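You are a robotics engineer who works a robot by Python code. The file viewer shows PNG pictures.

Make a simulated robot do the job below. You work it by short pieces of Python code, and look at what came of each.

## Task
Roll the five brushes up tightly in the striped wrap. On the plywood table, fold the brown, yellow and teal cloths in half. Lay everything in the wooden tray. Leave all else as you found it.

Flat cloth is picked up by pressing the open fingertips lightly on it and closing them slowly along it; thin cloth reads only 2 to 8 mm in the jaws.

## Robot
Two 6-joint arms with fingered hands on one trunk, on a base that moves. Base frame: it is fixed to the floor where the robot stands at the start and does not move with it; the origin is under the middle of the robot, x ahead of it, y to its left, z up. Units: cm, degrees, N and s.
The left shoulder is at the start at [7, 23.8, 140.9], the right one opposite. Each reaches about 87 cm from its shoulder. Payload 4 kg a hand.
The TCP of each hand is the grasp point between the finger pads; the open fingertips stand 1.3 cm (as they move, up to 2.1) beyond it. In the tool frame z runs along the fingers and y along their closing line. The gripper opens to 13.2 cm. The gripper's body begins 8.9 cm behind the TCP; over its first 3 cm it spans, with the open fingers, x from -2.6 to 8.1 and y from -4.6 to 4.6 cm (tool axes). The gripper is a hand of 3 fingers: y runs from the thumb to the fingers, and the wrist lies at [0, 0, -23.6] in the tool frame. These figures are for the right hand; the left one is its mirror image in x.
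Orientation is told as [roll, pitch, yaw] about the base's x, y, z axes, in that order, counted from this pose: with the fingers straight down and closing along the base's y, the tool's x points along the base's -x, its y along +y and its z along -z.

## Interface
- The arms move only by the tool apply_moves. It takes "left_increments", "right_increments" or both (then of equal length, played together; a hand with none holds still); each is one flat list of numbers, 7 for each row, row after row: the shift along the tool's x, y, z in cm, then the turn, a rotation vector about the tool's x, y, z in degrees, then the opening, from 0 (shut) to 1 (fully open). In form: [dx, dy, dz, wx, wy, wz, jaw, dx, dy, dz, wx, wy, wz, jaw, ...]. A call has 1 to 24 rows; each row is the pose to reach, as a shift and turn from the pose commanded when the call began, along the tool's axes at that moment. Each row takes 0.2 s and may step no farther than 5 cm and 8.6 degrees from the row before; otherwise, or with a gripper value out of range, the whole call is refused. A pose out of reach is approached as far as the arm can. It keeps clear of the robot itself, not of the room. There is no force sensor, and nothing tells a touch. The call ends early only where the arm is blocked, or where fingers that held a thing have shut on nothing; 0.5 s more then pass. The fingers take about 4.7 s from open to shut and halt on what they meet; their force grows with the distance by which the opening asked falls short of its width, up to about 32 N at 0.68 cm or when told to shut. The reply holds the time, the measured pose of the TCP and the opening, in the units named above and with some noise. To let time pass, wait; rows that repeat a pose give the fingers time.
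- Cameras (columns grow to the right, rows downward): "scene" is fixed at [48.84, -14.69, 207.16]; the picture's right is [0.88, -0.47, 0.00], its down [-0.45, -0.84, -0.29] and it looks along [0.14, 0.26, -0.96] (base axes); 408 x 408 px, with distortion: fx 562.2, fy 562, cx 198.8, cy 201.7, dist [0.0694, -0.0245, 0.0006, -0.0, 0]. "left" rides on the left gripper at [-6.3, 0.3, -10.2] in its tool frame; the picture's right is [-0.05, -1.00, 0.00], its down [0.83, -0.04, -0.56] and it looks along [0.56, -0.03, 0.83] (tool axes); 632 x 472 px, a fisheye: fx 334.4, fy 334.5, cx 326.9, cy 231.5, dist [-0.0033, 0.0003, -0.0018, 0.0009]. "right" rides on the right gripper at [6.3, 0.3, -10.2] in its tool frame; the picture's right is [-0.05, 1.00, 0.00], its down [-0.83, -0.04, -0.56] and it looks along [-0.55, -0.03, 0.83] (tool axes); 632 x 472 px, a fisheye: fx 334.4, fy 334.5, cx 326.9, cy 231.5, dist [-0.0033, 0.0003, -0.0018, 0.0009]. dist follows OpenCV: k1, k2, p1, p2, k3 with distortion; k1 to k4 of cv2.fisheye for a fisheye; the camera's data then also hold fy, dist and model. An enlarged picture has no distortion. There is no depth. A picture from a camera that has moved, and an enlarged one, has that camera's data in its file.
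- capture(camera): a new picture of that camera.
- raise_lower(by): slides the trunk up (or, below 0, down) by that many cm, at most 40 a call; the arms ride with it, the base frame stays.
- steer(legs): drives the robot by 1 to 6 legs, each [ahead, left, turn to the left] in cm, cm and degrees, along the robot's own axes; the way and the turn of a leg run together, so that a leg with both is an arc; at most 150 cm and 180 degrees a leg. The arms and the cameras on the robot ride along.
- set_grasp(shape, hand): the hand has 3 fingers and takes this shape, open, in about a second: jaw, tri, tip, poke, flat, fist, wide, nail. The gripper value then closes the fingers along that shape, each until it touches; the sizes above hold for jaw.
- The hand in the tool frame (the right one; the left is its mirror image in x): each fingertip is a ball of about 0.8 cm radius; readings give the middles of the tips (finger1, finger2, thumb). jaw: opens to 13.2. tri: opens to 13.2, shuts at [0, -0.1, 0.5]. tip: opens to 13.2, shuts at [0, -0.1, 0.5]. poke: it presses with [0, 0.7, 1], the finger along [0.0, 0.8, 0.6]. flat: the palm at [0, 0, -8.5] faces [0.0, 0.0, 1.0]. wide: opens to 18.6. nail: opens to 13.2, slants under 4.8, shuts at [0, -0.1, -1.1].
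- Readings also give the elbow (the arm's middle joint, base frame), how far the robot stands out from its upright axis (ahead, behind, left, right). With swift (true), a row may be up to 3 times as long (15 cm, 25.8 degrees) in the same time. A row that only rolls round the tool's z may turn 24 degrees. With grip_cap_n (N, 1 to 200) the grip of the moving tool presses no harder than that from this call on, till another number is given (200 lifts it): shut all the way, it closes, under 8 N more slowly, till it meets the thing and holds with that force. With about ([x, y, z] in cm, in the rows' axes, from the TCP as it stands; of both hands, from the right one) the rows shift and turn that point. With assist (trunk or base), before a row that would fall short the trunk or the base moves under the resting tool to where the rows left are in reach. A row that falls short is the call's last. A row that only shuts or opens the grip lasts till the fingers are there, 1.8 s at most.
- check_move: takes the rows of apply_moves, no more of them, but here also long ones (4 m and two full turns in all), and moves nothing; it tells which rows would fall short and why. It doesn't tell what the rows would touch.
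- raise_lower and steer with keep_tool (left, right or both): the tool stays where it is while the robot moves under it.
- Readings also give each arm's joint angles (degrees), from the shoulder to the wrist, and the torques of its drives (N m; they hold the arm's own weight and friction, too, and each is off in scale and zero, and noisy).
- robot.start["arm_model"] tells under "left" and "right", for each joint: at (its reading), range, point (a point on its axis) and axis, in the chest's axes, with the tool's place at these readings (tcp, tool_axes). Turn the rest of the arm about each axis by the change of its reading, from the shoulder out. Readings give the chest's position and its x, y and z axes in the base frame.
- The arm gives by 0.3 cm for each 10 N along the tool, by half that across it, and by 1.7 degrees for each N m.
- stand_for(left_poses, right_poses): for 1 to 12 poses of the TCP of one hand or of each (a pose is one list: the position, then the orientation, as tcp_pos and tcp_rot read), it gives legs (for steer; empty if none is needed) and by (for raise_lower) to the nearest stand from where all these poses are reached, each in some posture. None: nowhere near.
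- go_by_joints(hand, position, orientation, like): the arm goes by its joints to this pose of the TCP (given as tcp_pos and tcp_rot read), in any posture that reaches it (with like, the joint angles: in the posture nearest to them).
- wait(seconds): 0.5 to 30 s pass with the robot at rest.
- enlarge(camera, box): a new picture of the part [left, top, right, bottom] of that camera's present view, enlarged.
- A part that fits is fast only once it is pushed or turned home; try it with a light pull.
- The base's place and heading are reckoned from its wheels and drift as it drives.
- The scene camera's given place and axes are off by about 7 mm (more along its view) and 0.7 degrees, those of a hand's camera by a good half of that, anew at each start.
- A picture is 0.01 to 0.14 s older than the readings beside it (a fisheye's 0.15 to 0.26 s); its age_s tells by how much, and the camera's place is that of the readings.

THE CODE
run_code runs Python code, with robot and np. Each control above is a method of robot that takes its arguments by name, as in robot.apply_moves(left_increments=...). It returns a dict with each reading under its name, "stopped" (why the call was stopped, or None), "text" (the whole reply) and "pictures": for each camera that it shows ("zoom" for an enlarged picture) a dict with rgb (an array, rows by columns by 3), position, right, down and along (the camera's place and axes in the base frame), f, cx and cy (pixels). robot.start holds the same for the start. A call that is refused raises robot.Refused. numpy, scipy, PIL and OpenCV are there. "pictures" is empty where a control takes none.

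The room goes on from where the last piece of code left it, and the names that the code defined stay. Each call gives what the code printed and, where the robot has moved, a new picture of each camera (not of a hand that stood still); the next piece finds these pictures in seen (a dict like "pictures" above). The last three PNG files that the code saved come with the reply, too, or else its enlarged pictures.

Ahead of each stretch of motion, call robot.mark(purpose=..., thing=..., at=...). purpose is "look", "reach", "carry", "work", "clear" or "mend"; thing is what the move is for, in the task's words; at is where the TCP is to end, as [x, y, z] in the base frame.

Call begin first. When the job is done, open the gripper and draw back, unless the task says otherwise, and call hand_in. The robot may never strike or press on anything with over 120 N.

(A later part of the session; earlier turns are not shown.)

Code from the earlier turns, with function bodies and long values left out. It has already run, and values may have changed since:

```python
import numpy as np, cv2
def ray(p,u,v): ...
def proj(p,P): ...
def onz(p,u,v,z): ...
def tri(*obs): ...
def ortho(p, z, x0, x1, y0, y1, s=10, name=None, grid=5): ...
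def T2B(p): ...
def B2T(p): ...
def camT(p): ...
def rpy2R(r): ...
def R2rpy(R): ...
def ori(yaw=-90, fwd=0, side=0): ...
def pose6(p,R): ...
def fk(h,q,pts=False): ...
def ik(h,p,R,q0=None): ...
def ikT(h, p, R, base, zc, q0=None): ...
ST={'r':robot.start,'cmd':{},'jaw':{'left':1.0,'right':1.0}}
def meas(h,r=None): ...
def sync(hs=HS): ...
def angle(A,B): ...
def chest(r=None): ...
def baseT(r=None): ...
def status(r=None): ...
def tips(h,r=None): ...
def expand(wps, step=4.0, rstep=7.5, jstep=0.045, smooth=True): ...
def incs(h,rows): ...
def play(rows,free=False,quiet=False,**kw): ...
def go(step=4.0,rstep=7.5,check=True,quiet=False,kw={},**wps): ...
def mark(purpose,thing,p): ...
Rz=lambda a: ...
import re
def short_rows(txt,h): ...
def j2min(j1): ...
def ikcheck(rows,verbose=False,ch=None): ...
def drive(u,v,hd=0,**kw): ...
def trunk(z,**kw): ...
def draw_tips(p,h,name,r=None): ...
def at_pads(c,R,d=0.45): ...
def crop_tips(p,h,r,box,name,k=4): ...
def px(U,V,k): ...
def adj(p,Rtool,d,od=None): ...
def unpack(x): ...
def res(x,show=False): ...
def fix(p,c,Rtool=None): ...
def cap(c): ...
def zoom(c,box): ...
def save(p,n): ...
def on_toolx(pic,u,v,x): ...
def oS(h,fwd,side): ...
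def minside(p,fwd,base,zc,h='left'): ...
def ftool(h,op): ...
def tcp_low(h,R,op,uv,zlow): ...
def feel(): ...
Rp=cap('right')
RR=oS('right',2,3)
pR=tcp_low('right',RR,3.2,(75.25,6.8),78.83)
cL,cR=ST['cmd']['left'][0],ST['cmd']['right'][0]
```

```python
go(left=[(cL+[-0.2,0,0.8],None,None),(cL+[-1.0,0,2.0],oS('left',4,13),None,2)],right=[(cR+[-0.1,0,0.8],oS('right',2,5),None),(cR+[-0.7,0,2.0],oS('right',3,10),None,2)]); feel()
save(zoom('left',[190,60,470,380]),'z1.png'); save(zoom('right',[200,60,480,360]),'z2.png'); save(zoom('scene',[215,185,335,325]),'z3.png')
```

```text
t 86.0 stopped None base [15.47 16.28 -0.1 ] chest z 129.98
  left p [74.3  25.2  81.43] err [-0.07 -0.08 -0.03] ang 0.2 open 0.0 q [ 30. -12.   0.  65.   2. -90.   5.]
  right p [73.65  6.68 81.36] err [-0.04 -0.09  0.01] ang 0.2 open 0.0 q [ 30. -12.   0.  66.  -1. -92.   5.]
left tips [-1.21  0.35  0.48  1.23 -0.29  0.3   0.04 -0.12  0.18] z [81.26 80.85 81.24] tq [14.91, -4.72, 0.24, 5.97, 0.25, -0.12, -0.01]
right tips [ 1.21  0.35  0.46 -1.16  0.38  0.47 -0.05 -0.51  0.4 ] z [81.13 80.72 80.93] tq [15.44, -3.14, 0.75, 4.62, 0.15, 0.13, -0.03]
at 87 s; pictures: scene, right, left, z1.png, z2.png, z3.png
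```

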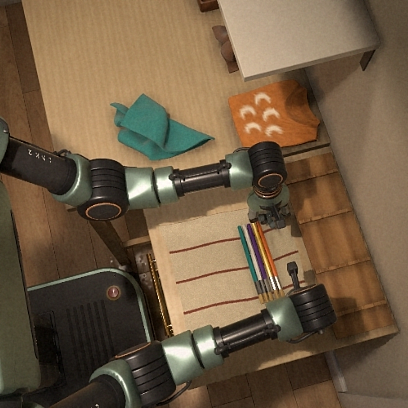

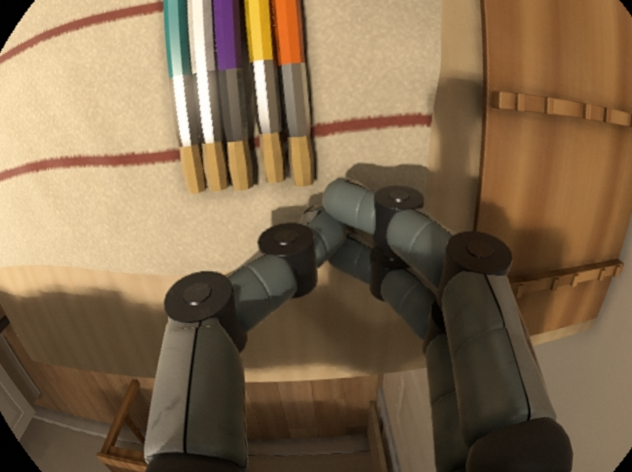

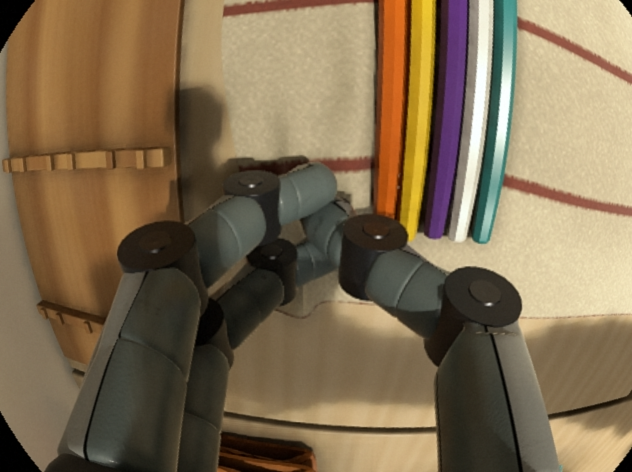

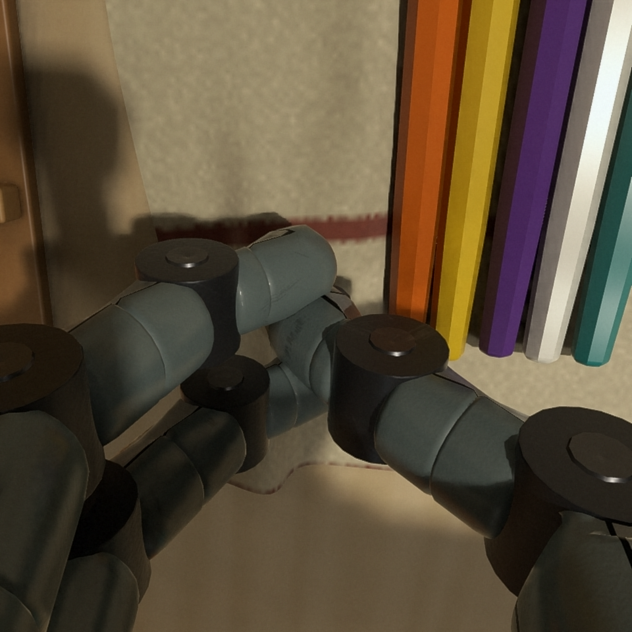

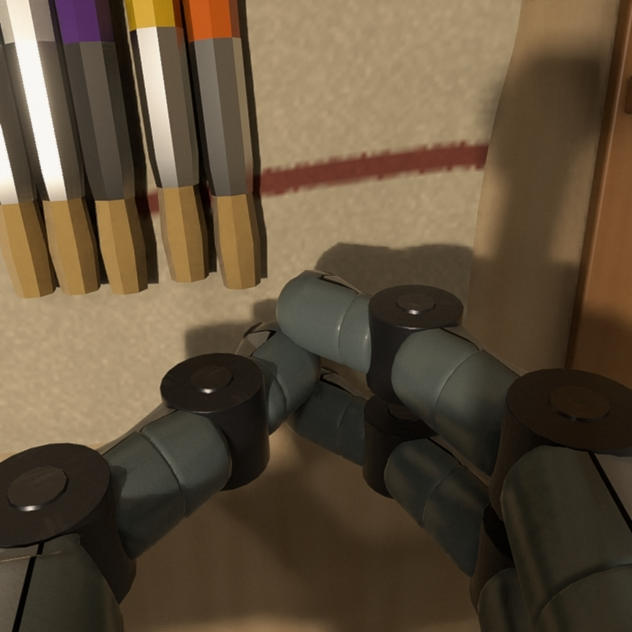

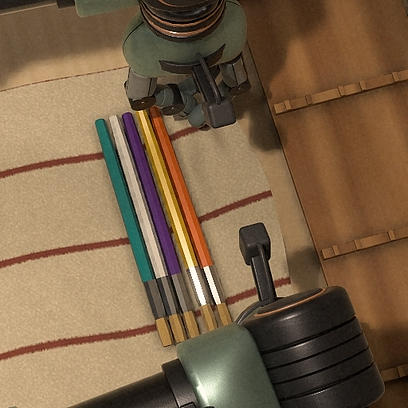

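```python
Lp=cap('left');Rp=cap('right');S=zoom('scene',[215,185,335,325])
a=ortho(Lp,78.3,64,84,16,35,s=34,grid=1)
b=ortho(Rp,78.3,64,84,0,19,s=34,grid=1)
save(np.hstack([a,b]),'o1.png')
c=ortho(S,78.3,62,86,0,35,s=24,name='o3.png',grid=2)
for zc in (130,134):
  for h,v in (('left',27.6),('right',6.9),('left',25.5),('right',8.5)):
    print(zc,h,v,minside([74.3,v,79.5],2,(15.47,16.28,0),zc,h))
```

```text
130 left 27.6 (2, array([ 33., -13.,   0.,  57.,  -9., -88.,   7.]))
130 right 6.9 (6, array([ 34., -13.,   0.,  56.,  -5., -88.,   7.]))
130 left 25.5 (6, array([ 34., -13.,   0.,  56.,  -5., -88.,   7.]))
130 right 8.5 (10, array([ 34., -13.,   0.,  55.,  -1., -87.,   7.]))
134 left 27.6 (0, array([ 35., -13.,   0.,  46., -11., -80.,   9.]))
134 right 6.9 (2, array([ 36., -14.,   0.,  44., -10., -79.,  10.]))
134 left 25.5 (2, array([ 36., -14.,   0.,  44., -10., -79.,  10.]))
134 right 8.5 (6, array([ 36., -14.,   0.,  44.,  -6., -78.,   9.]))
at 89 s; pictures: o1.png, o3.png
```

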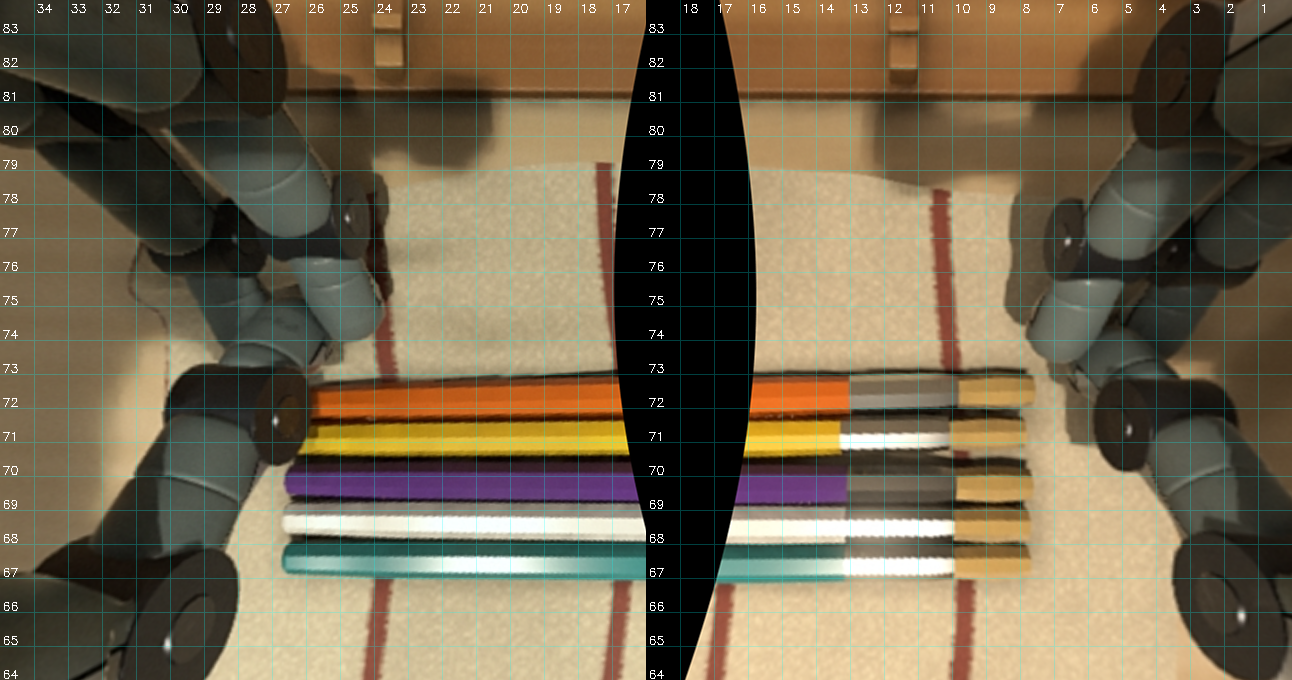

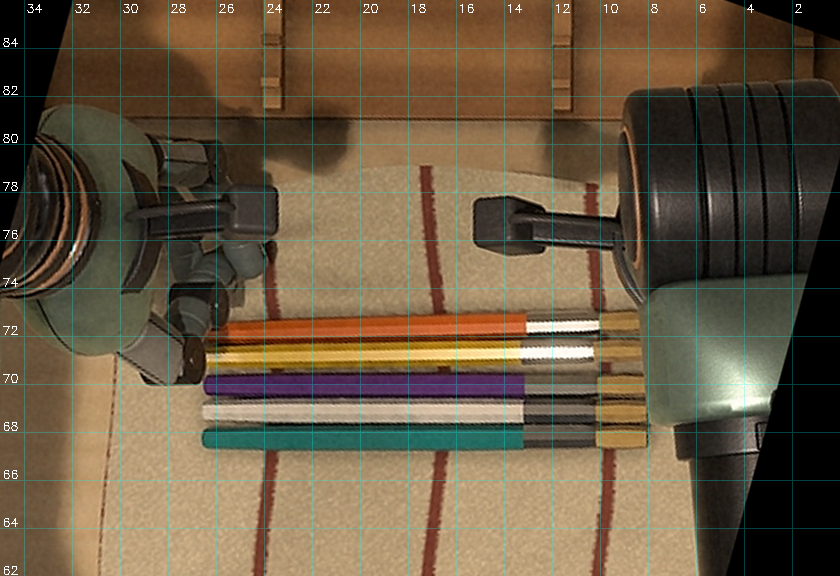

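```python
mark('mend','striped wrap',[73.6,27.7,79.5])
trunk(134)
RL,RR=oS('left',1,1),oS('right',1,2); OP=5.9
pL=tcp_low('left',RL,OP,(73.6,27.9),79.0); pR=tcp_low('right',RR,OP,(73.85,6.7),78.95)
go(left=[(pL+[0.8,0,2.5],oS('left',1,4),4.5,8),(pL+[0,0,0.8],RL,OP,3)],right=[(pR+[0.8,0,2.5],oS('right',1,6),4.5,8),(pR+[0,0,0.8],oS('right',1,2.5),OP,3)]); feel()
Lp=cap('left');Rp=cap('right')
a=ortho(Lp,78.3,64,84,16,35,s=34,grid=1)
b=ortho(Rp,78.3,64,84,0,19,s=34,grid=1)
save(np.hstack([a,b]),'o1.png')
```

```text
t 89.8 stopped None base [15.47 16.28 -0.1 ] chest z 133.94
  left p [74.39 25.13 85.47] err [0. 0. 0.] ang 0.0 open 0.07 q [ 30. -12.   0.  65.   2. -90.   5.]
  right p [73.71  6.67 85.35] err [0. 0. 0.] ang 0.0 open 0.0 q [ 30. -12.   0.  66.  -1. -92.   5.]
t 92.5 stopped None base [15.47 16.28 -0.1 ] chest z 133.94
  left p [73.63 28.01 80.32] err [-0.01  0.1   0.02] ang 0.3 open 5.88 q [ 33. -13.   0.  52. -10. -84.   8.]
  right p [73.86  6.73 80.26] err [-0.03  0.05 -0.01] ang 0.3 open 5.83 q [ 34. -14.   0.  50.  -9. -83.   8.]
left tips [-1.16  3.63  0.42  1.23  3.66  0.52  0.01 -3.73  0.44] z [79.99 79.84 79.81] tq [14.33, -5.36, 0.47, 6.07, -0.09, -0.06, 0.04]
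right tips [ 1.23  3.67  0.48 -1.17  3.7   0.56 -0.07 -3.78  0.44] z [79.9  79.71 79.75] tq [16.32, -4.9, 0.78, 4.54, 0.06, 0.12, 0.03]
at 93 s; pictures: scene, right, left, o1.png
```

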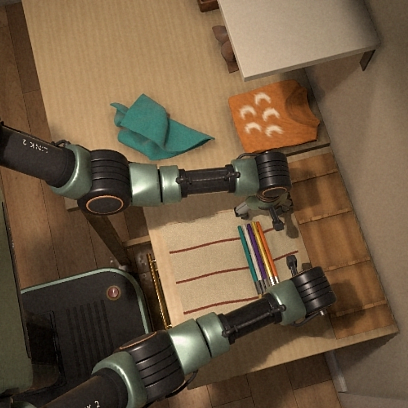

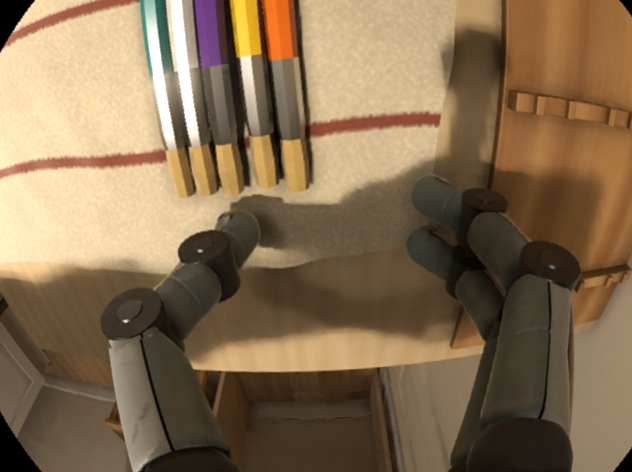

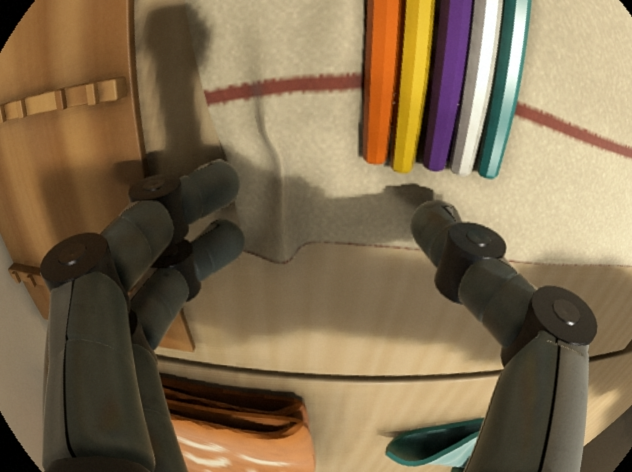

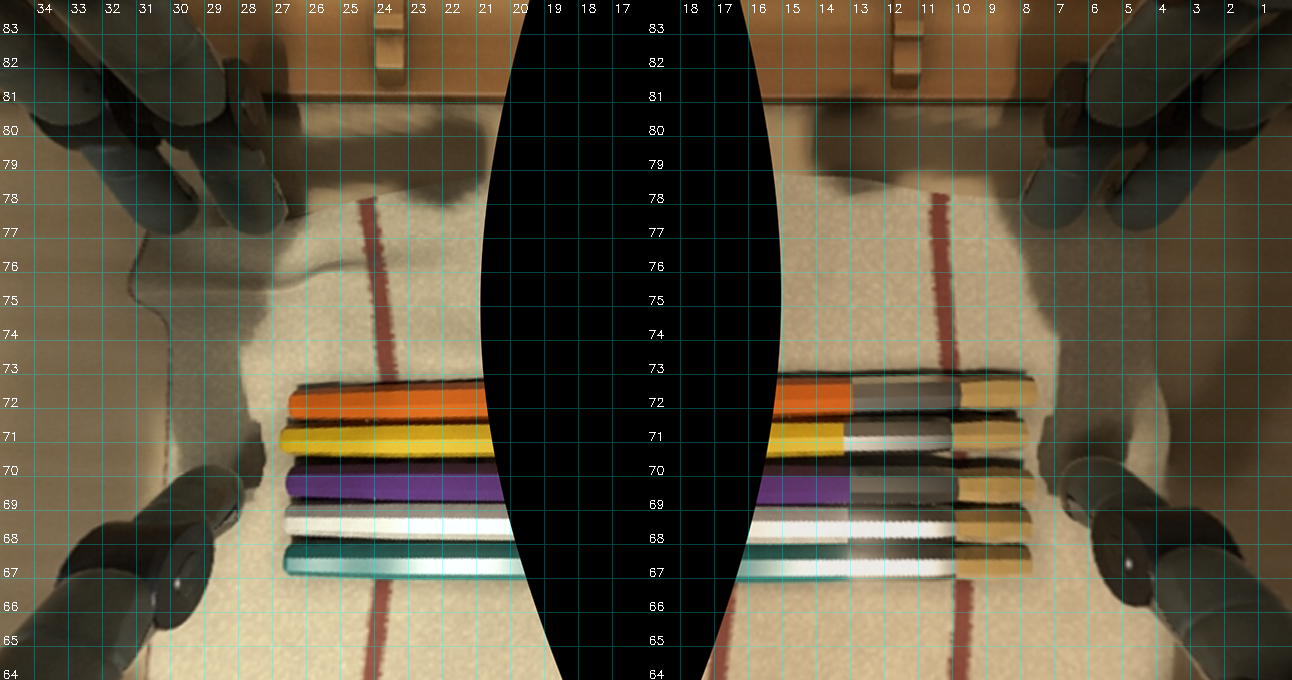

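```python
pL=tcp_low('left',RL,5.3,(73.35,27.9),78.98); pR=tcp_low('right',RR,OP,(73.55,6.8),78.92)
go(left=[(pL+[0,0,0.35],RL,5.3),(pL,RL,5.3,2)],right=[(pR+[0,0,0.35],RR,OP),(pR,RR,OP,2)]); feel()
mark('work','striped wrap',pL)
go(left=[(pL+[-0.3,0,0],None,2.3,10)],right=[(pR+[-0.3,0,0],None,2.3,10)]); feel()
save(zoom('left',[170,60,480,380]),'z1.png'); save(zoom('right',[170,60,480,360]),'z2.png')
```

```text
t 93.6 stopped None base [15.47 16.28 -0.1 ] chest z 133.94
  left p [73.4  27.98 79.55] err [-0.    0.07  0.07] ang 0.3 open 5.18 q [ 33. -13.   0.  51. -10. -83.   8.]
  right p [73.58  6.83 79.49] err [-0.02  0.05  0.05] ang 0.2 open 5.86 q [ 34. -14.   0.  48.  -9. -82.   9.]
left tips [-1.2   3.58  0.67  1.23  3.35  0.48  0.01 -3.5   0.41] z [78.97 79.11 79.07] tq [13.95, -4.3, 0.56, 5.55, 0.01, -0.05, 0.07]
right tips [ 1.23  3.67  0.48 -1.17  3.7   0.56 -0.07 -3.78  0.44] z [79.12 78.94 78.99] tq [15.28, -4.3, 0.89, 4.85, 0.01, -0.06, 0.0]
STOPPED stopped in row 4 (right hand): the held thing left the tool; the commanded pose is now the measured one
t 95.8 stopped stopped in row 4 (right hand): the held thing left the tool; the commanded pose is now the measured one base [15.47 16.28 -0.1 ] chest z 133.95
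  left p [73.28 27.95 79.52] err [0.18 0.04 0.04] ang 0.3 open 3.94 q [ 32. -13.   0.  52. -10. -83.   8.]
  right p [73.43  6.82 79.46] err [0.14 0.03 0.02] ang 0.2 open 4.34 q [ 34. -14.   0.  49. -10. -82.   9.]
Traceback (most recent call last):
  File "code53", line 5, in <module>
    go(left=[(pL+[-0.3,0,0],None,2.3,10)],right=[(pR+[-0.3,0,0],None,2.3,10)]); feel()
    ~~^^^^^^^^^^^^^^^^^^^^^^^^^^^^^^^^^^^^^^^^^^^^^^^^^^^^^^^^^^^^^^^^^^^^^^^^
  File "code10", line 73, in go
    if not ok: raise RuntimeError('stopped')
               ^^^^^^^^^^^^^^^^^^^^^^^^^^^^^
RuntimeError: stopped
at 96 s; pictures: scene, right, left
```

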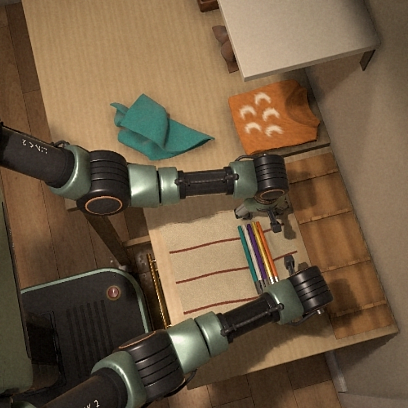

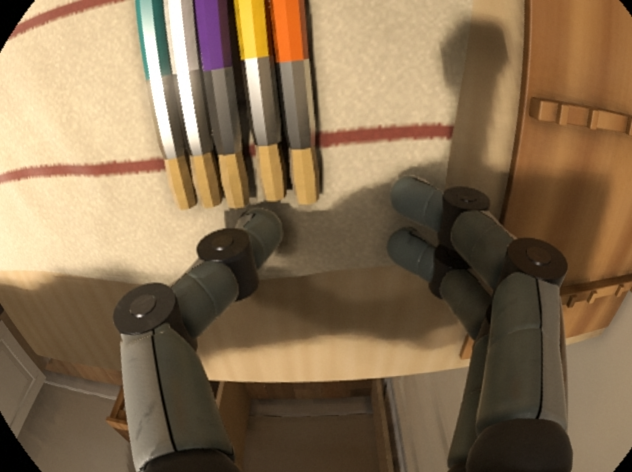

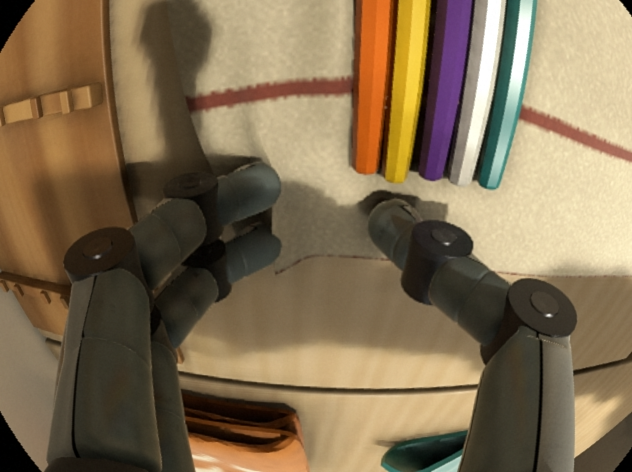

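```python
feel()
save(zoom('left',[170,100,370,320]),'z1.png'); save(zoom('right',[280,110,480,320]),'z2.png'); save(zoom('scene',[240,180,300,240]),'z3.png')
```

```text
left tips [-1.18  2.77  0.56  1.21  2.74  0.54  0.01 -2.91  0.41] z [79.04 79.01 79.05] tq [14.4, -5.16, 0.36, 5.75, -0.09, -0.21, 0.02]
right tips [ 1.17  2.88  0.47 -1.16  2.95  0.44 -0.08 -3.13  0.4 ] z [79.08 79.02 79.01] tq [14.54, -4.42, 0.69, 4.39, -0.07, -0.11, -0.09]
at 100 s; pictures: z1.png, z2.png, z3.png
```

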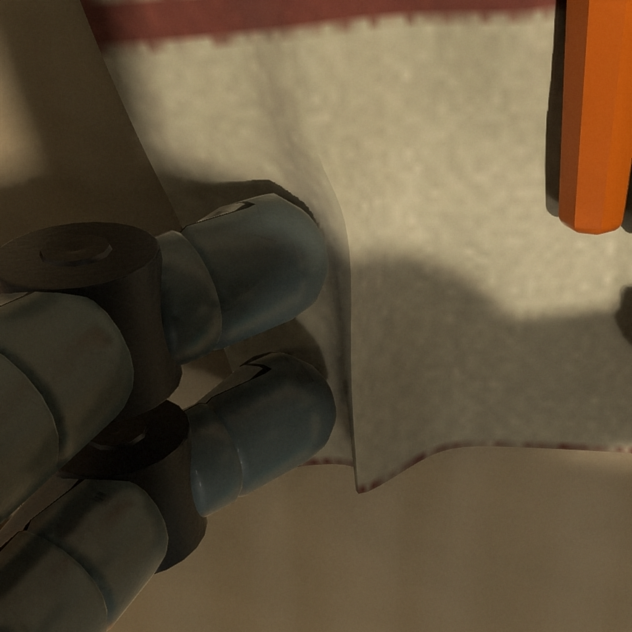

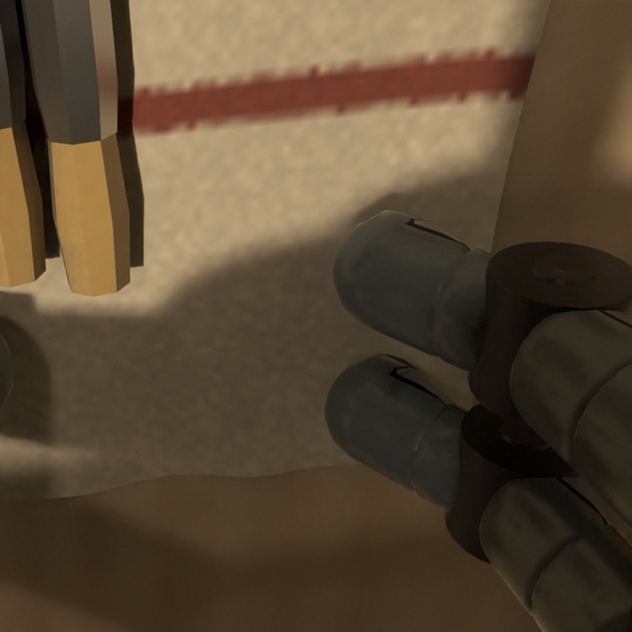

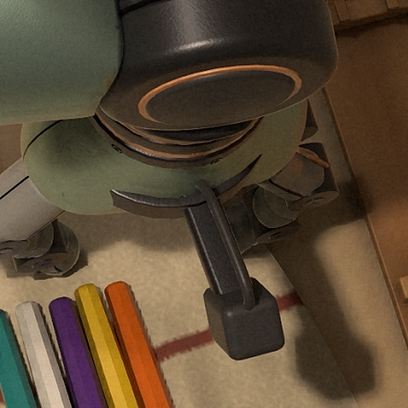

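```python
cL,cR=ST['cmd']['left'][0],ST['cmd']['right'][0]
ST['jaw']={'left':3.94/13.2,'right':4.34/13.2}
try: go(left=[(cL+[0,0,-0.14],RL,3.9),(cL+[-0.3,0,-0.14],RL,1.6,8)],right=[(cR+[0,0,-0.2],RR,4.3),(cR+[-0.3,0,-0.2],RR,1.6,8)])
except RuntimeError as e: print(e)
feel()
save(zoom('left',[200,100,420,330]),'z1.png'); save(zoom('right',[230,110,450,330]),'z2.png')
```

```text
STOPPED stopped in row 4 (right hand): the held thing left the tool; the commanded pose is now the measured one
t 104.1 stopped stopped in row 4 (right hand): the held thing left the tool; the commanded pose is now the measured one base [15.47 16.28 -0.1 ] chest z 133.94
  left p [73.19 27.97 79.52] err [0.21 0.02 0.14] ang 0.3 open 3.0 q [ 32. -13.   0.  52. -10. -83.   8.]
  right p [73.27  6.84 79.5 ] err [0.14 0.03 0.24] ang 0.1 open 3.48 q [ 34. -14.   0.  49. -10. -82.   9.]
stopped
left tips [-1.26  2.25  0.53  1.26  2.28  0.45 -0.06 -2.39  0.43] z [79.06 79.09 79.05] tq [12.94, -4.09, 0.68, 4.84, 0.06, -0.25, -0.01]
right tips [ 1.16  2.4   0.52 -1.18  2.72  0.58 -0.06 -2.75  0.4 ] z [79.06 78.92 79.05] tq [13.28, -4.3, 0.67, 3.93, 0.0, 0.09, -0.06]
at 104 s; pictures: scene, right, left, z1.png, z2.png
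```

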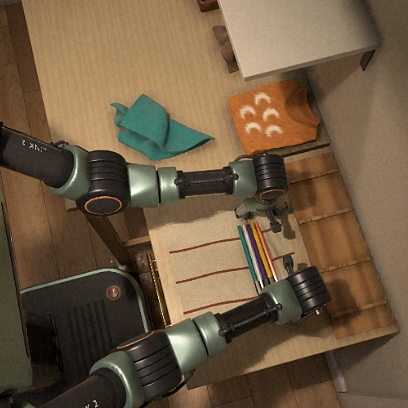

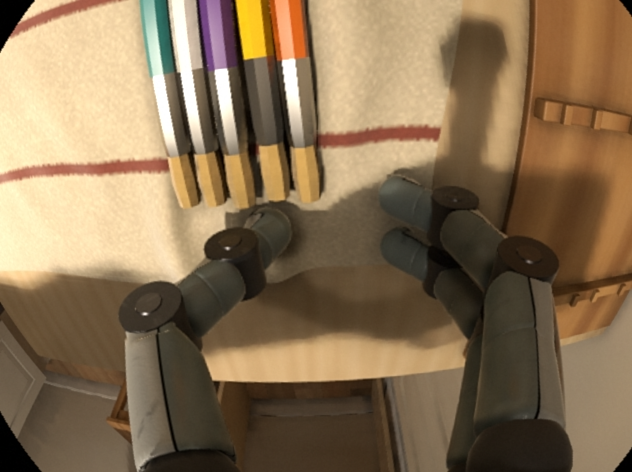

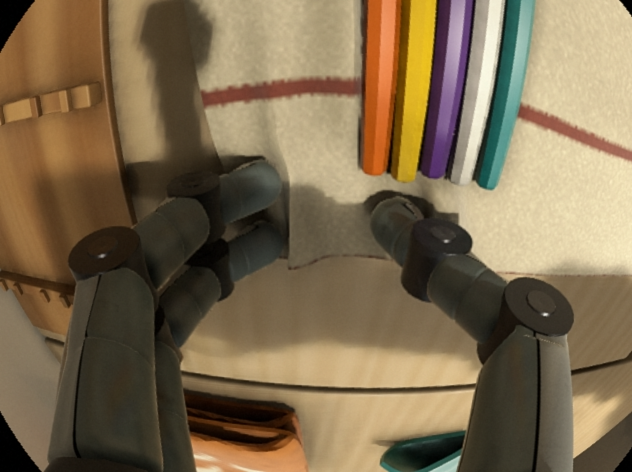

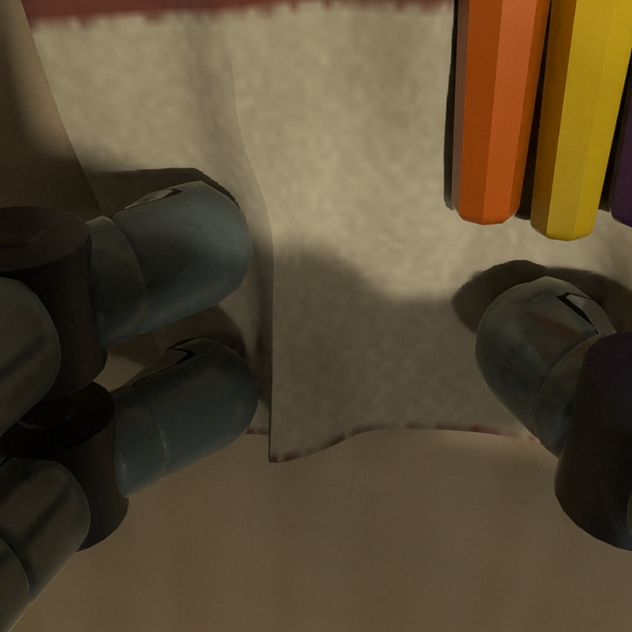

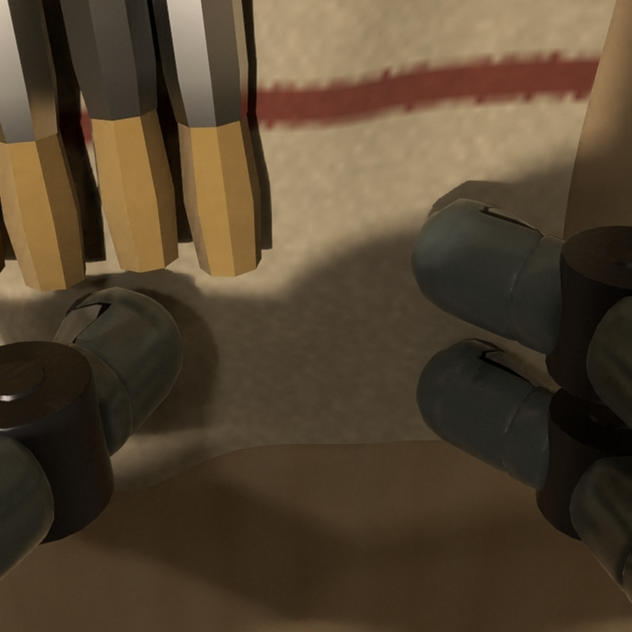

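```python
Lq=cap('left');Rq=cap('right')
a=ortho(Lp,78.3,62,82,18,34,s=26,grid=1);b=ortho(Rp,78.3,62,82,0,16,s=26,grid=1)
a2=ortho(Lq,78.3,62,82,18,34,s=26,grid=1);b2=ortho(Rq,78.3,62,82,0,16,s=26,grid=1)
save(np.vstack([np.hstack([a,b]),np.hstack([a2,b2])]),'o1.png')
save(zoom('left',[340,160,480,300]),'z1.png'); save(zoom('right',[170,160,320,310]),'z2.png')
```

```text
at 104 s; pictures: o1.png, z1.png, z2.png
```

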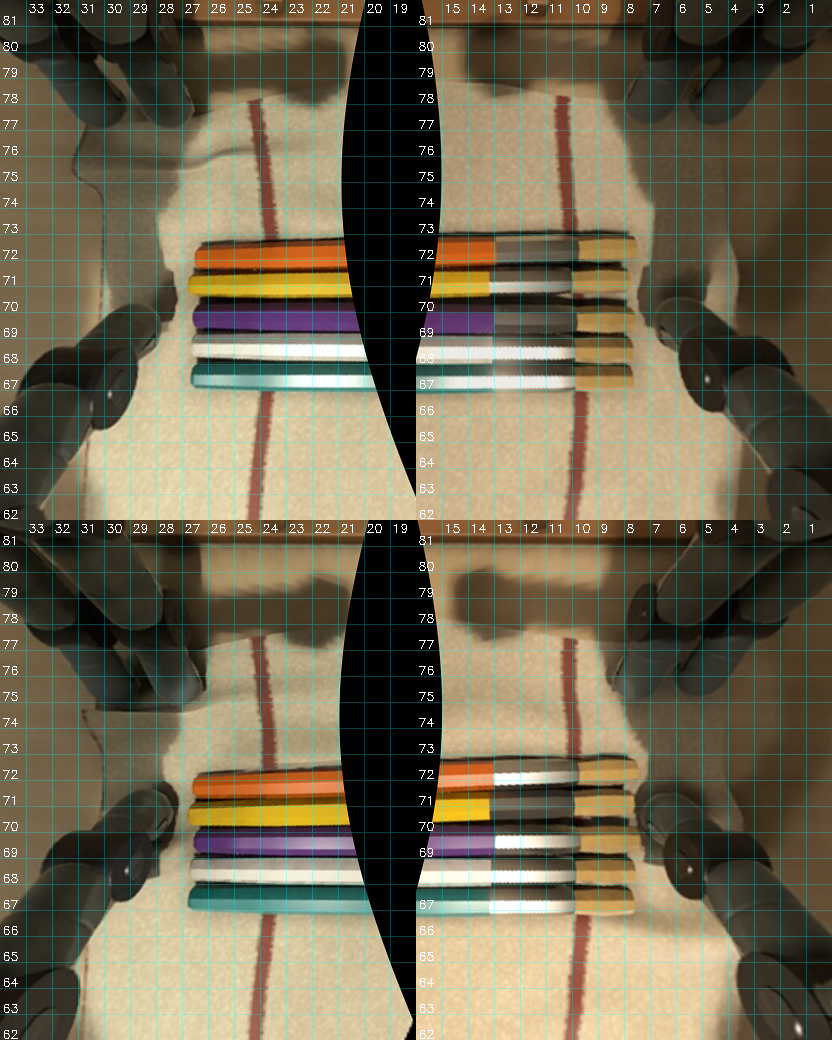

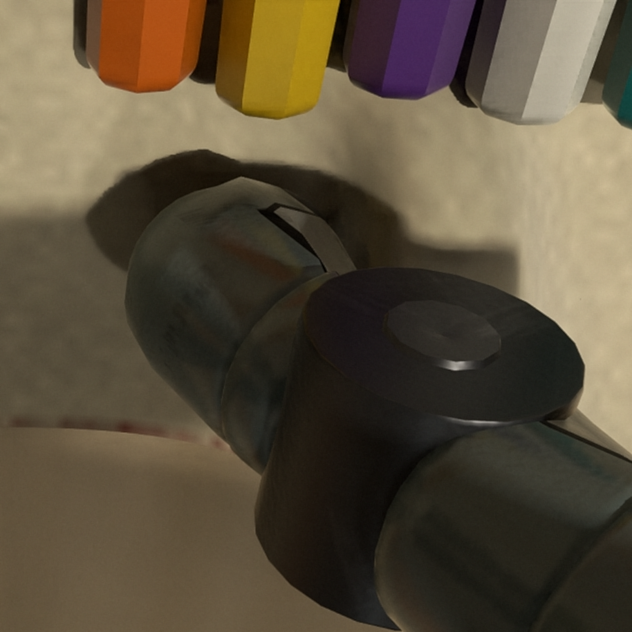

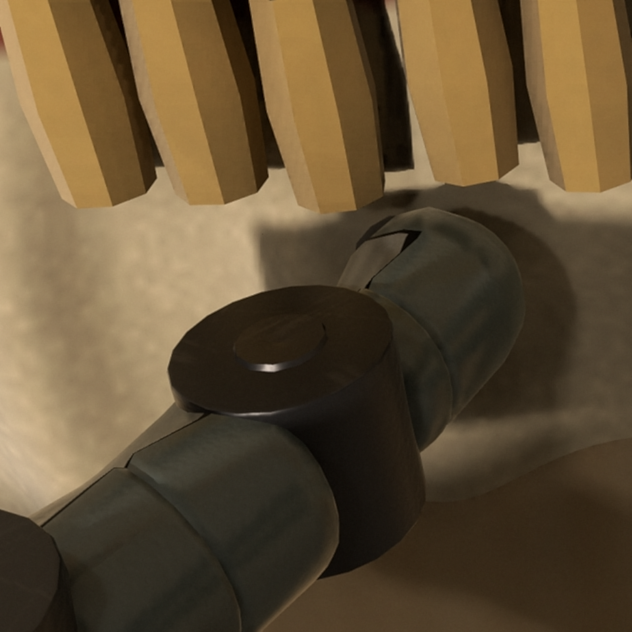

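```python
def play_resume(rows,maxn=6,**kw):
    for _ in range(maxn):
        if play(rows,quiet=True,**kw): return True
        m=re.search(r'row (\d+)',ST['r']['stopped'])
        if 'left the tool' not in ST['r']['stopped'] or not m: return False
        k=int(m.group(1))-1
        rows={h:rows[h][k:] for h in rows}
    return False
def pinch_pose(h,op,um,v,zf,dth,side=1,yaw=-90):
    # far fingers' ball centres at height zf, the thumb's dth lower; um = middle between them
    span=max(op+1.7,1.7); fwd=np.degrees(np.arcsin(np.clip((dth+0.13)/span,-.4,.4)))
    R=oS(h,fwd,side); f=ftool(h,op)@R.T; m=(f[:2].mean(0)+f[2])/2
    return np.array([um-m[0],v-m[1],zf-f[:2,2].mean()]),R
T=tips('left'); uf=T[:2,0].mean(); ut=T[2,0]; print(uf,ut)
p,R=pinch_pose('left',3.0,(uf+ut)/2,27.95,78.95,0.3,0.5)
ST['jaw']={'left':3.0/13.2,'right':3.48/13.2}
go(left=[(p,R,3.0,2)]); feel()
save(zoom('left',[200,100,480,330]),'z1.png')
```

```text
75.4659518755719 70.81047471019173
  IK left 1 [73.15 27.95 79.27] 0.0 [ 29. -13.   0.  56. -12. -80.   8.]
Traceback (most recent call last):
  File "code57", line 18, in <module>
    go(left=[(p,R,3.0,2)]); feel()
    ~~^^^^^^^^^^^^^^^^^^^^
  File "code10", line 71, in go
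    if check and not ikcheck(rows): raise RuntimeError('out of reach')
                                    ^^^^^^^^^^^^^^^^^^^^^^^^^^^^^^^^^^
RuntimeError: out of reach
at 104 s; pictures: none, as the robot has not moved
```

```python
def truecheck(rows):
    n=len(next(iter(rows.values())))
    if n>24:
        idx=np.unique(np.round(np.linspace(0,n-1,24)).astype(int)); rows={h:[rows[h][i] for i in idx] for h in rows}
    t=robot.check_move(**{h+'_increments':incs(h,rows[h]) for h in rows})['text']
    ok='every row is in reach' in t
    if not ok: print(t)
    return ok
def go(step=4.0,rstep=7.5,check=True,quiet=False,kw={},resume=False,**wps):
    rows=expand(wps,step,rstep)
    if check and not truecheck(rows):
        ikcheck(rows); raise RuntimeError('out of reach')
    ok=play_resume(rows,**kw) if resume else play(rows,quiet=True,**kw)
    if not quiet: status()
    if not ok: raise RuntimeError('stopped')
p,R=pinch_pose('left',3.0,(uf+ut)/2,27.95,78.95,0.3,2)
go(left=[(p,R,3.0,2)]); feel()
save(zoom('left',[200,100,480,330]),'z1.png')
```

```text
t 105.0 stopped None base [15.47 16.28  0.  ] chest z 133.95
  left p [73.16 27.98 79.66] err [0.01 0.02 0.39] ang 1.1 open 3.02 q [ 29. -13.   0.  57. -10. -82.   7.]
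  right p [73.27  6.86 79.5 ] err [-0.    0.02  0.  ] ang 0.0 open 3.29 q [ 34. -14.   0.  49. -10. -82.   9.]
left tips [-1.26  2.25  0.53  1.26  2.28  0.45 -0.06 -2.39  0.43] z [79.33 79.34 79.06] tq [11.17, -5.12, 0.42, 3.73, 0.09, 0.02, 0.03]
right tips [ 1.16  2.4   0.52 -1.18  2.72  0.58  0.03 -2.55  0.42] z [79.06 78.92 79.04] tq [13.94, -3.68, 0.55, 3.35, 0.14, -0.13, -0.01]
at 105 s; pictures: scene, left, z1.png
```

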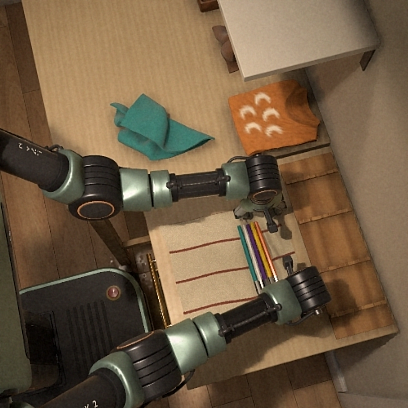

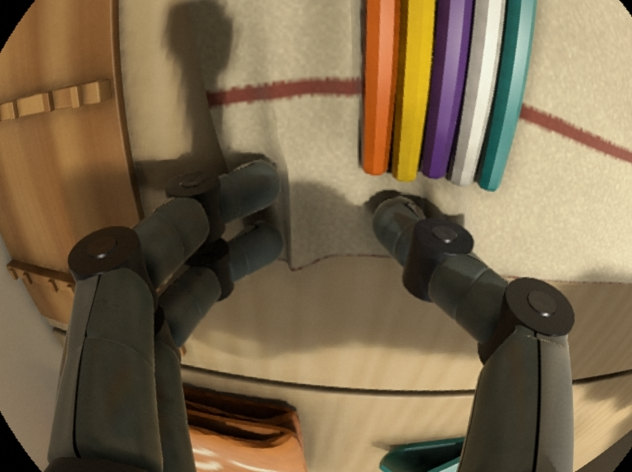

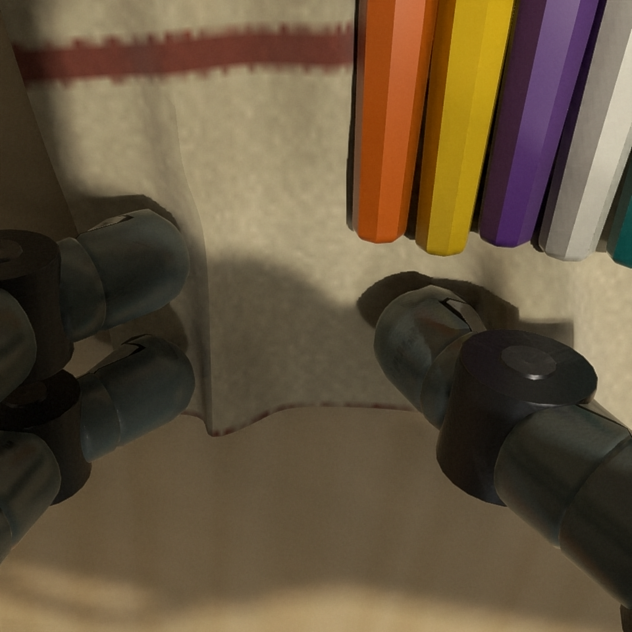

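```python
wps=[]
for op in (3.0,2.4,1.8,1.2):
    p,R=pinch_pose('left',op,70.8+(op+1.7)/2,27.95,78.87,-0.03,2); wps.append((p,R,op,2))
go(left=wps,resume=True); feel()
save(zoom('left',[220,100,440,330]),'z1.png')
```

```text
t 107.1 stopped None base [15.47 16.28 -0.1 ] chest z 133.95
  left p [72.31 27.97 79.47] err [ 0.02 -0.    0.12] ang 0.8 open 1.08 q [ 30. -13.   0.  56.  -9. -85.   7.]
  right p [73.26  6.84 79.46] err [-0.02 -0.   -0.04] ang 0.3 open 3.29 q [ 34. -14.   0.  49. -10. -82.   9.]
left tips [-1.19  1.23  0.51  1.15  1.28  0.51  0.03 -1.3   0.22] z [79.03 78.95 79.22] tq [13.26, -5.23, 0.59, 5.05, 0.03, -0.2, 0.03]
right tips [ 1.16  2.4   0.52 -1.22  2.43  0.49 -0.01 -2.51  0.41] z [79.01 78.95 79.02] tq [14.61, -3.18, 0.95, 3.65, -0.12, 0.13, -0.02]
at 107 s; pictures: scene, left, z1.png
```

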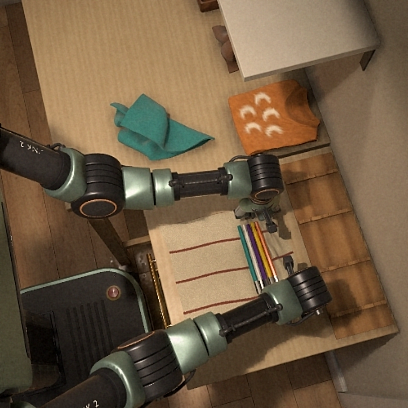

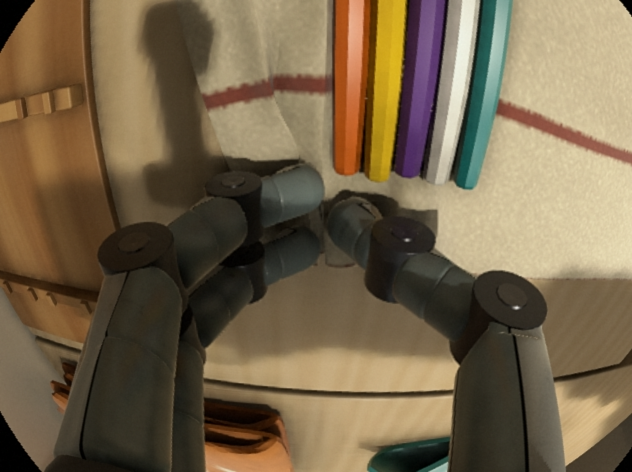

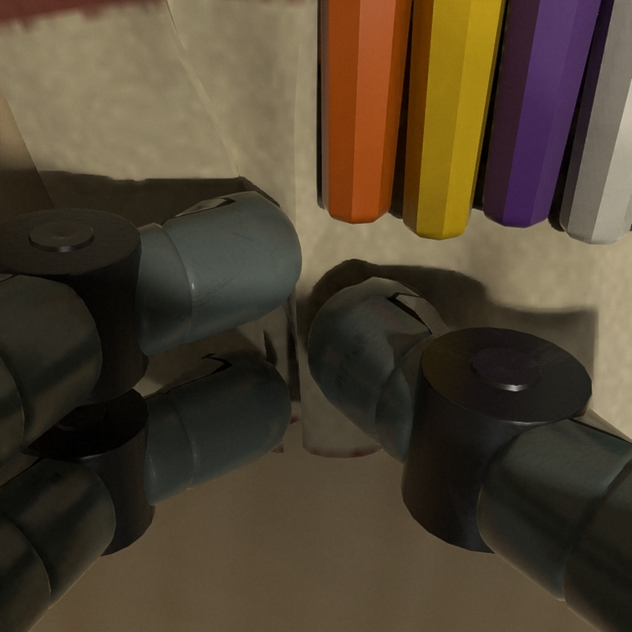

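```python
wps=[]
for op in (0.6,0.0):
    p,R=pinch_pose('left',op,72.2,27.95,78.87,-0.03,2); wps.append((p,ST['cmd']['left'][1],op,1))
wps+=[(None,None,0.0,3),(p+[0,0,0.5],None,0.0),(p+[0,0,1.2],oS('left',2,4),0.0),(p+[0,0,2.0],oS('left',2,7),0.0)]
go(left=wps,resume=True,kw=dict(grip_cap_n=200)); feel()
save(zoom('left',[220,100,440,330]),'z1.png')
```

```text
t 109.9 stopped None base [15.47 16.28 -0.1 ] chest z 133.94
  left p [72.2  28.04 81.34] err [-0.03  0.08 -0.01] ang 1.0 open 0.0 q [ 28. -11.   0.  62.  -3. -89.   5.]
  right p [73.29  6.81 79.42] err [ 0.02 -0.04 -0.08] ang 0.3 open 3.41 q [ 34. -14.   0.  49. -10. -82.   9.]
left tips [-1.21  0.02  0.24  1.13 -0.29  0.09  0.02  0.19 -0.18] z [81.24 81.11 81.52] tq [14.65, -4.29, 0.09, 5.96, 0.06, -0.13, 0.09]
right tips [ 1.16  2.4   0.52 -1.22  2.43  0.49 -0.01 -2.51  0.41] z [78.97 78.91 78.98] tq [13.92, -4.23, 0.79, 4.73, -0.16, 0.14, 0.0]
at 110 s; pictures: scene, left, z1.png
```

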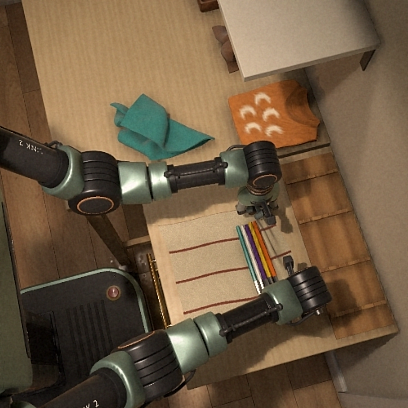

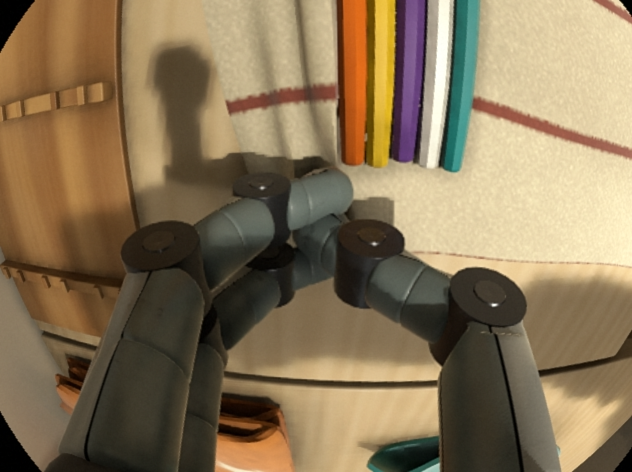

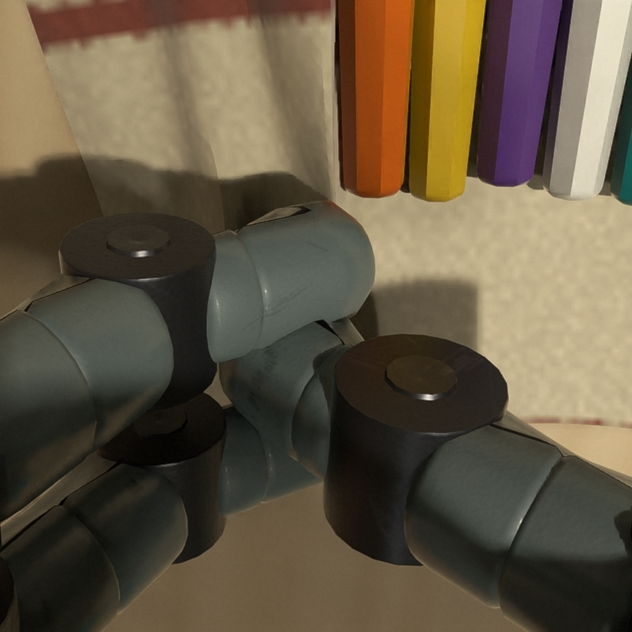

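```python
save(zoom('scene',[232,180,304,252]),'z1.png'); save(zoom('left',[180,0,400,220]),'z2.png'); save(zoom('left',[260,180,400,320]),'z3.png'); feel()
```

```text
left tips [-1.21  0.02  0.24  1.13 -0.29  0.09  0.02  0.19 -0.18] z [81.24 81.11 81.52] tq [14.65, -4.29, 0.09, 5.96, 0.06, -0.13, 0.09]
right tips [ 1.16  2.4   0.52 -1.22  2.43  0.49 -0.01 -2.51  0.41] z [78.97 78.91 78.98] tq [13.92, -4.23, 0.79, 4.73, -0.16, 0.14, 0.0]
at 110 s; pictures: z1.png, z2.png, z3.png
```

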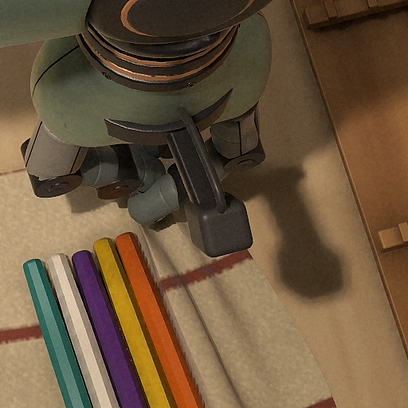

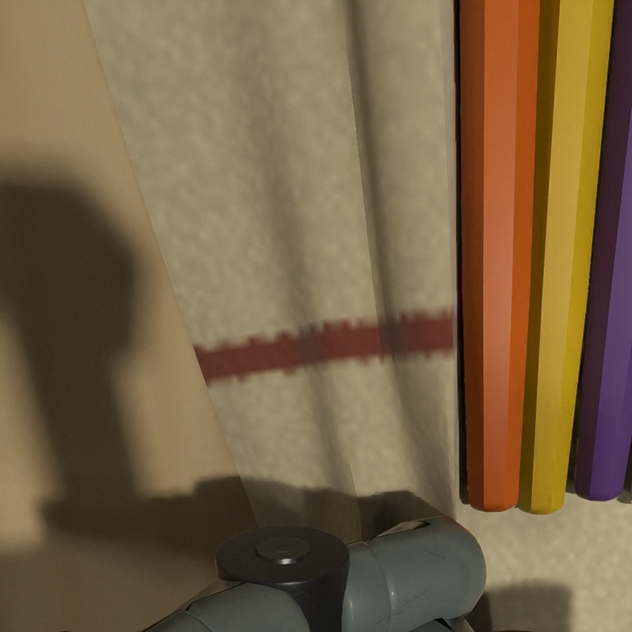

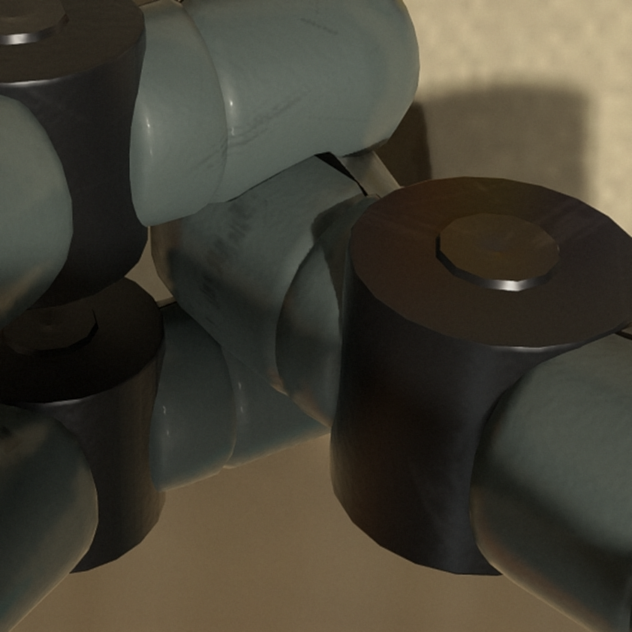

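```python
A=zoom('scene',[225,180,325,280]); La=cap('left')
cL=ST['cmd']['left'][0]
go(left=[(cL+[-0.8,0,1.3],oS('left',2,10),0.0,3)]); feel()
B=zoom('scene',[225,180,325,280]); Lb=cap('left')
save(np.hstack([A['rgb'],B['rgb']]),'z1.png')
save(np.hstack([ortho(La,78.3,62,82,18,34,s=30,grid=1),ortho(Lb,78.3,62,82,18,34,s=30,grid=1)]),'z2.png')
```

```text
t 111.3 stopped None base [15.47 16.28 -0.1 ] chest z 133.94
  left p [71.43 28.   82.68] err [0.   0.04 0.03] ang 1.0 open 0.0 q [ 26. -10.   0.  67.   0. -92.   4.]
  right p [73.3   6.81 79.48] err [ 0.03 -0.03 -0.02] ang 0.1 open 3.22 q [ 34. -14.   0.  49. -10. -82.   9.]
left tips [-1.19  0.1   0.29  1.23 -0.05  0.2   0.02  0.08 -0.1 ] z [82.59 82.28 82.78] tq [13.82, -3.84, 0.53, 5.92, 0.23, -0.06, 0.02]
right tips [ 1.16  2.4   0.52 -1.22  2.43  0.49  0.01 -2.61  0.4 ] z [79.04 78.98 79.04] tq [14.06, -3.99, 0.74, 3.65, 0.04, 0.01, -0.05]
at 111 s; pictures: scene, left, z1.png, z2.png
```

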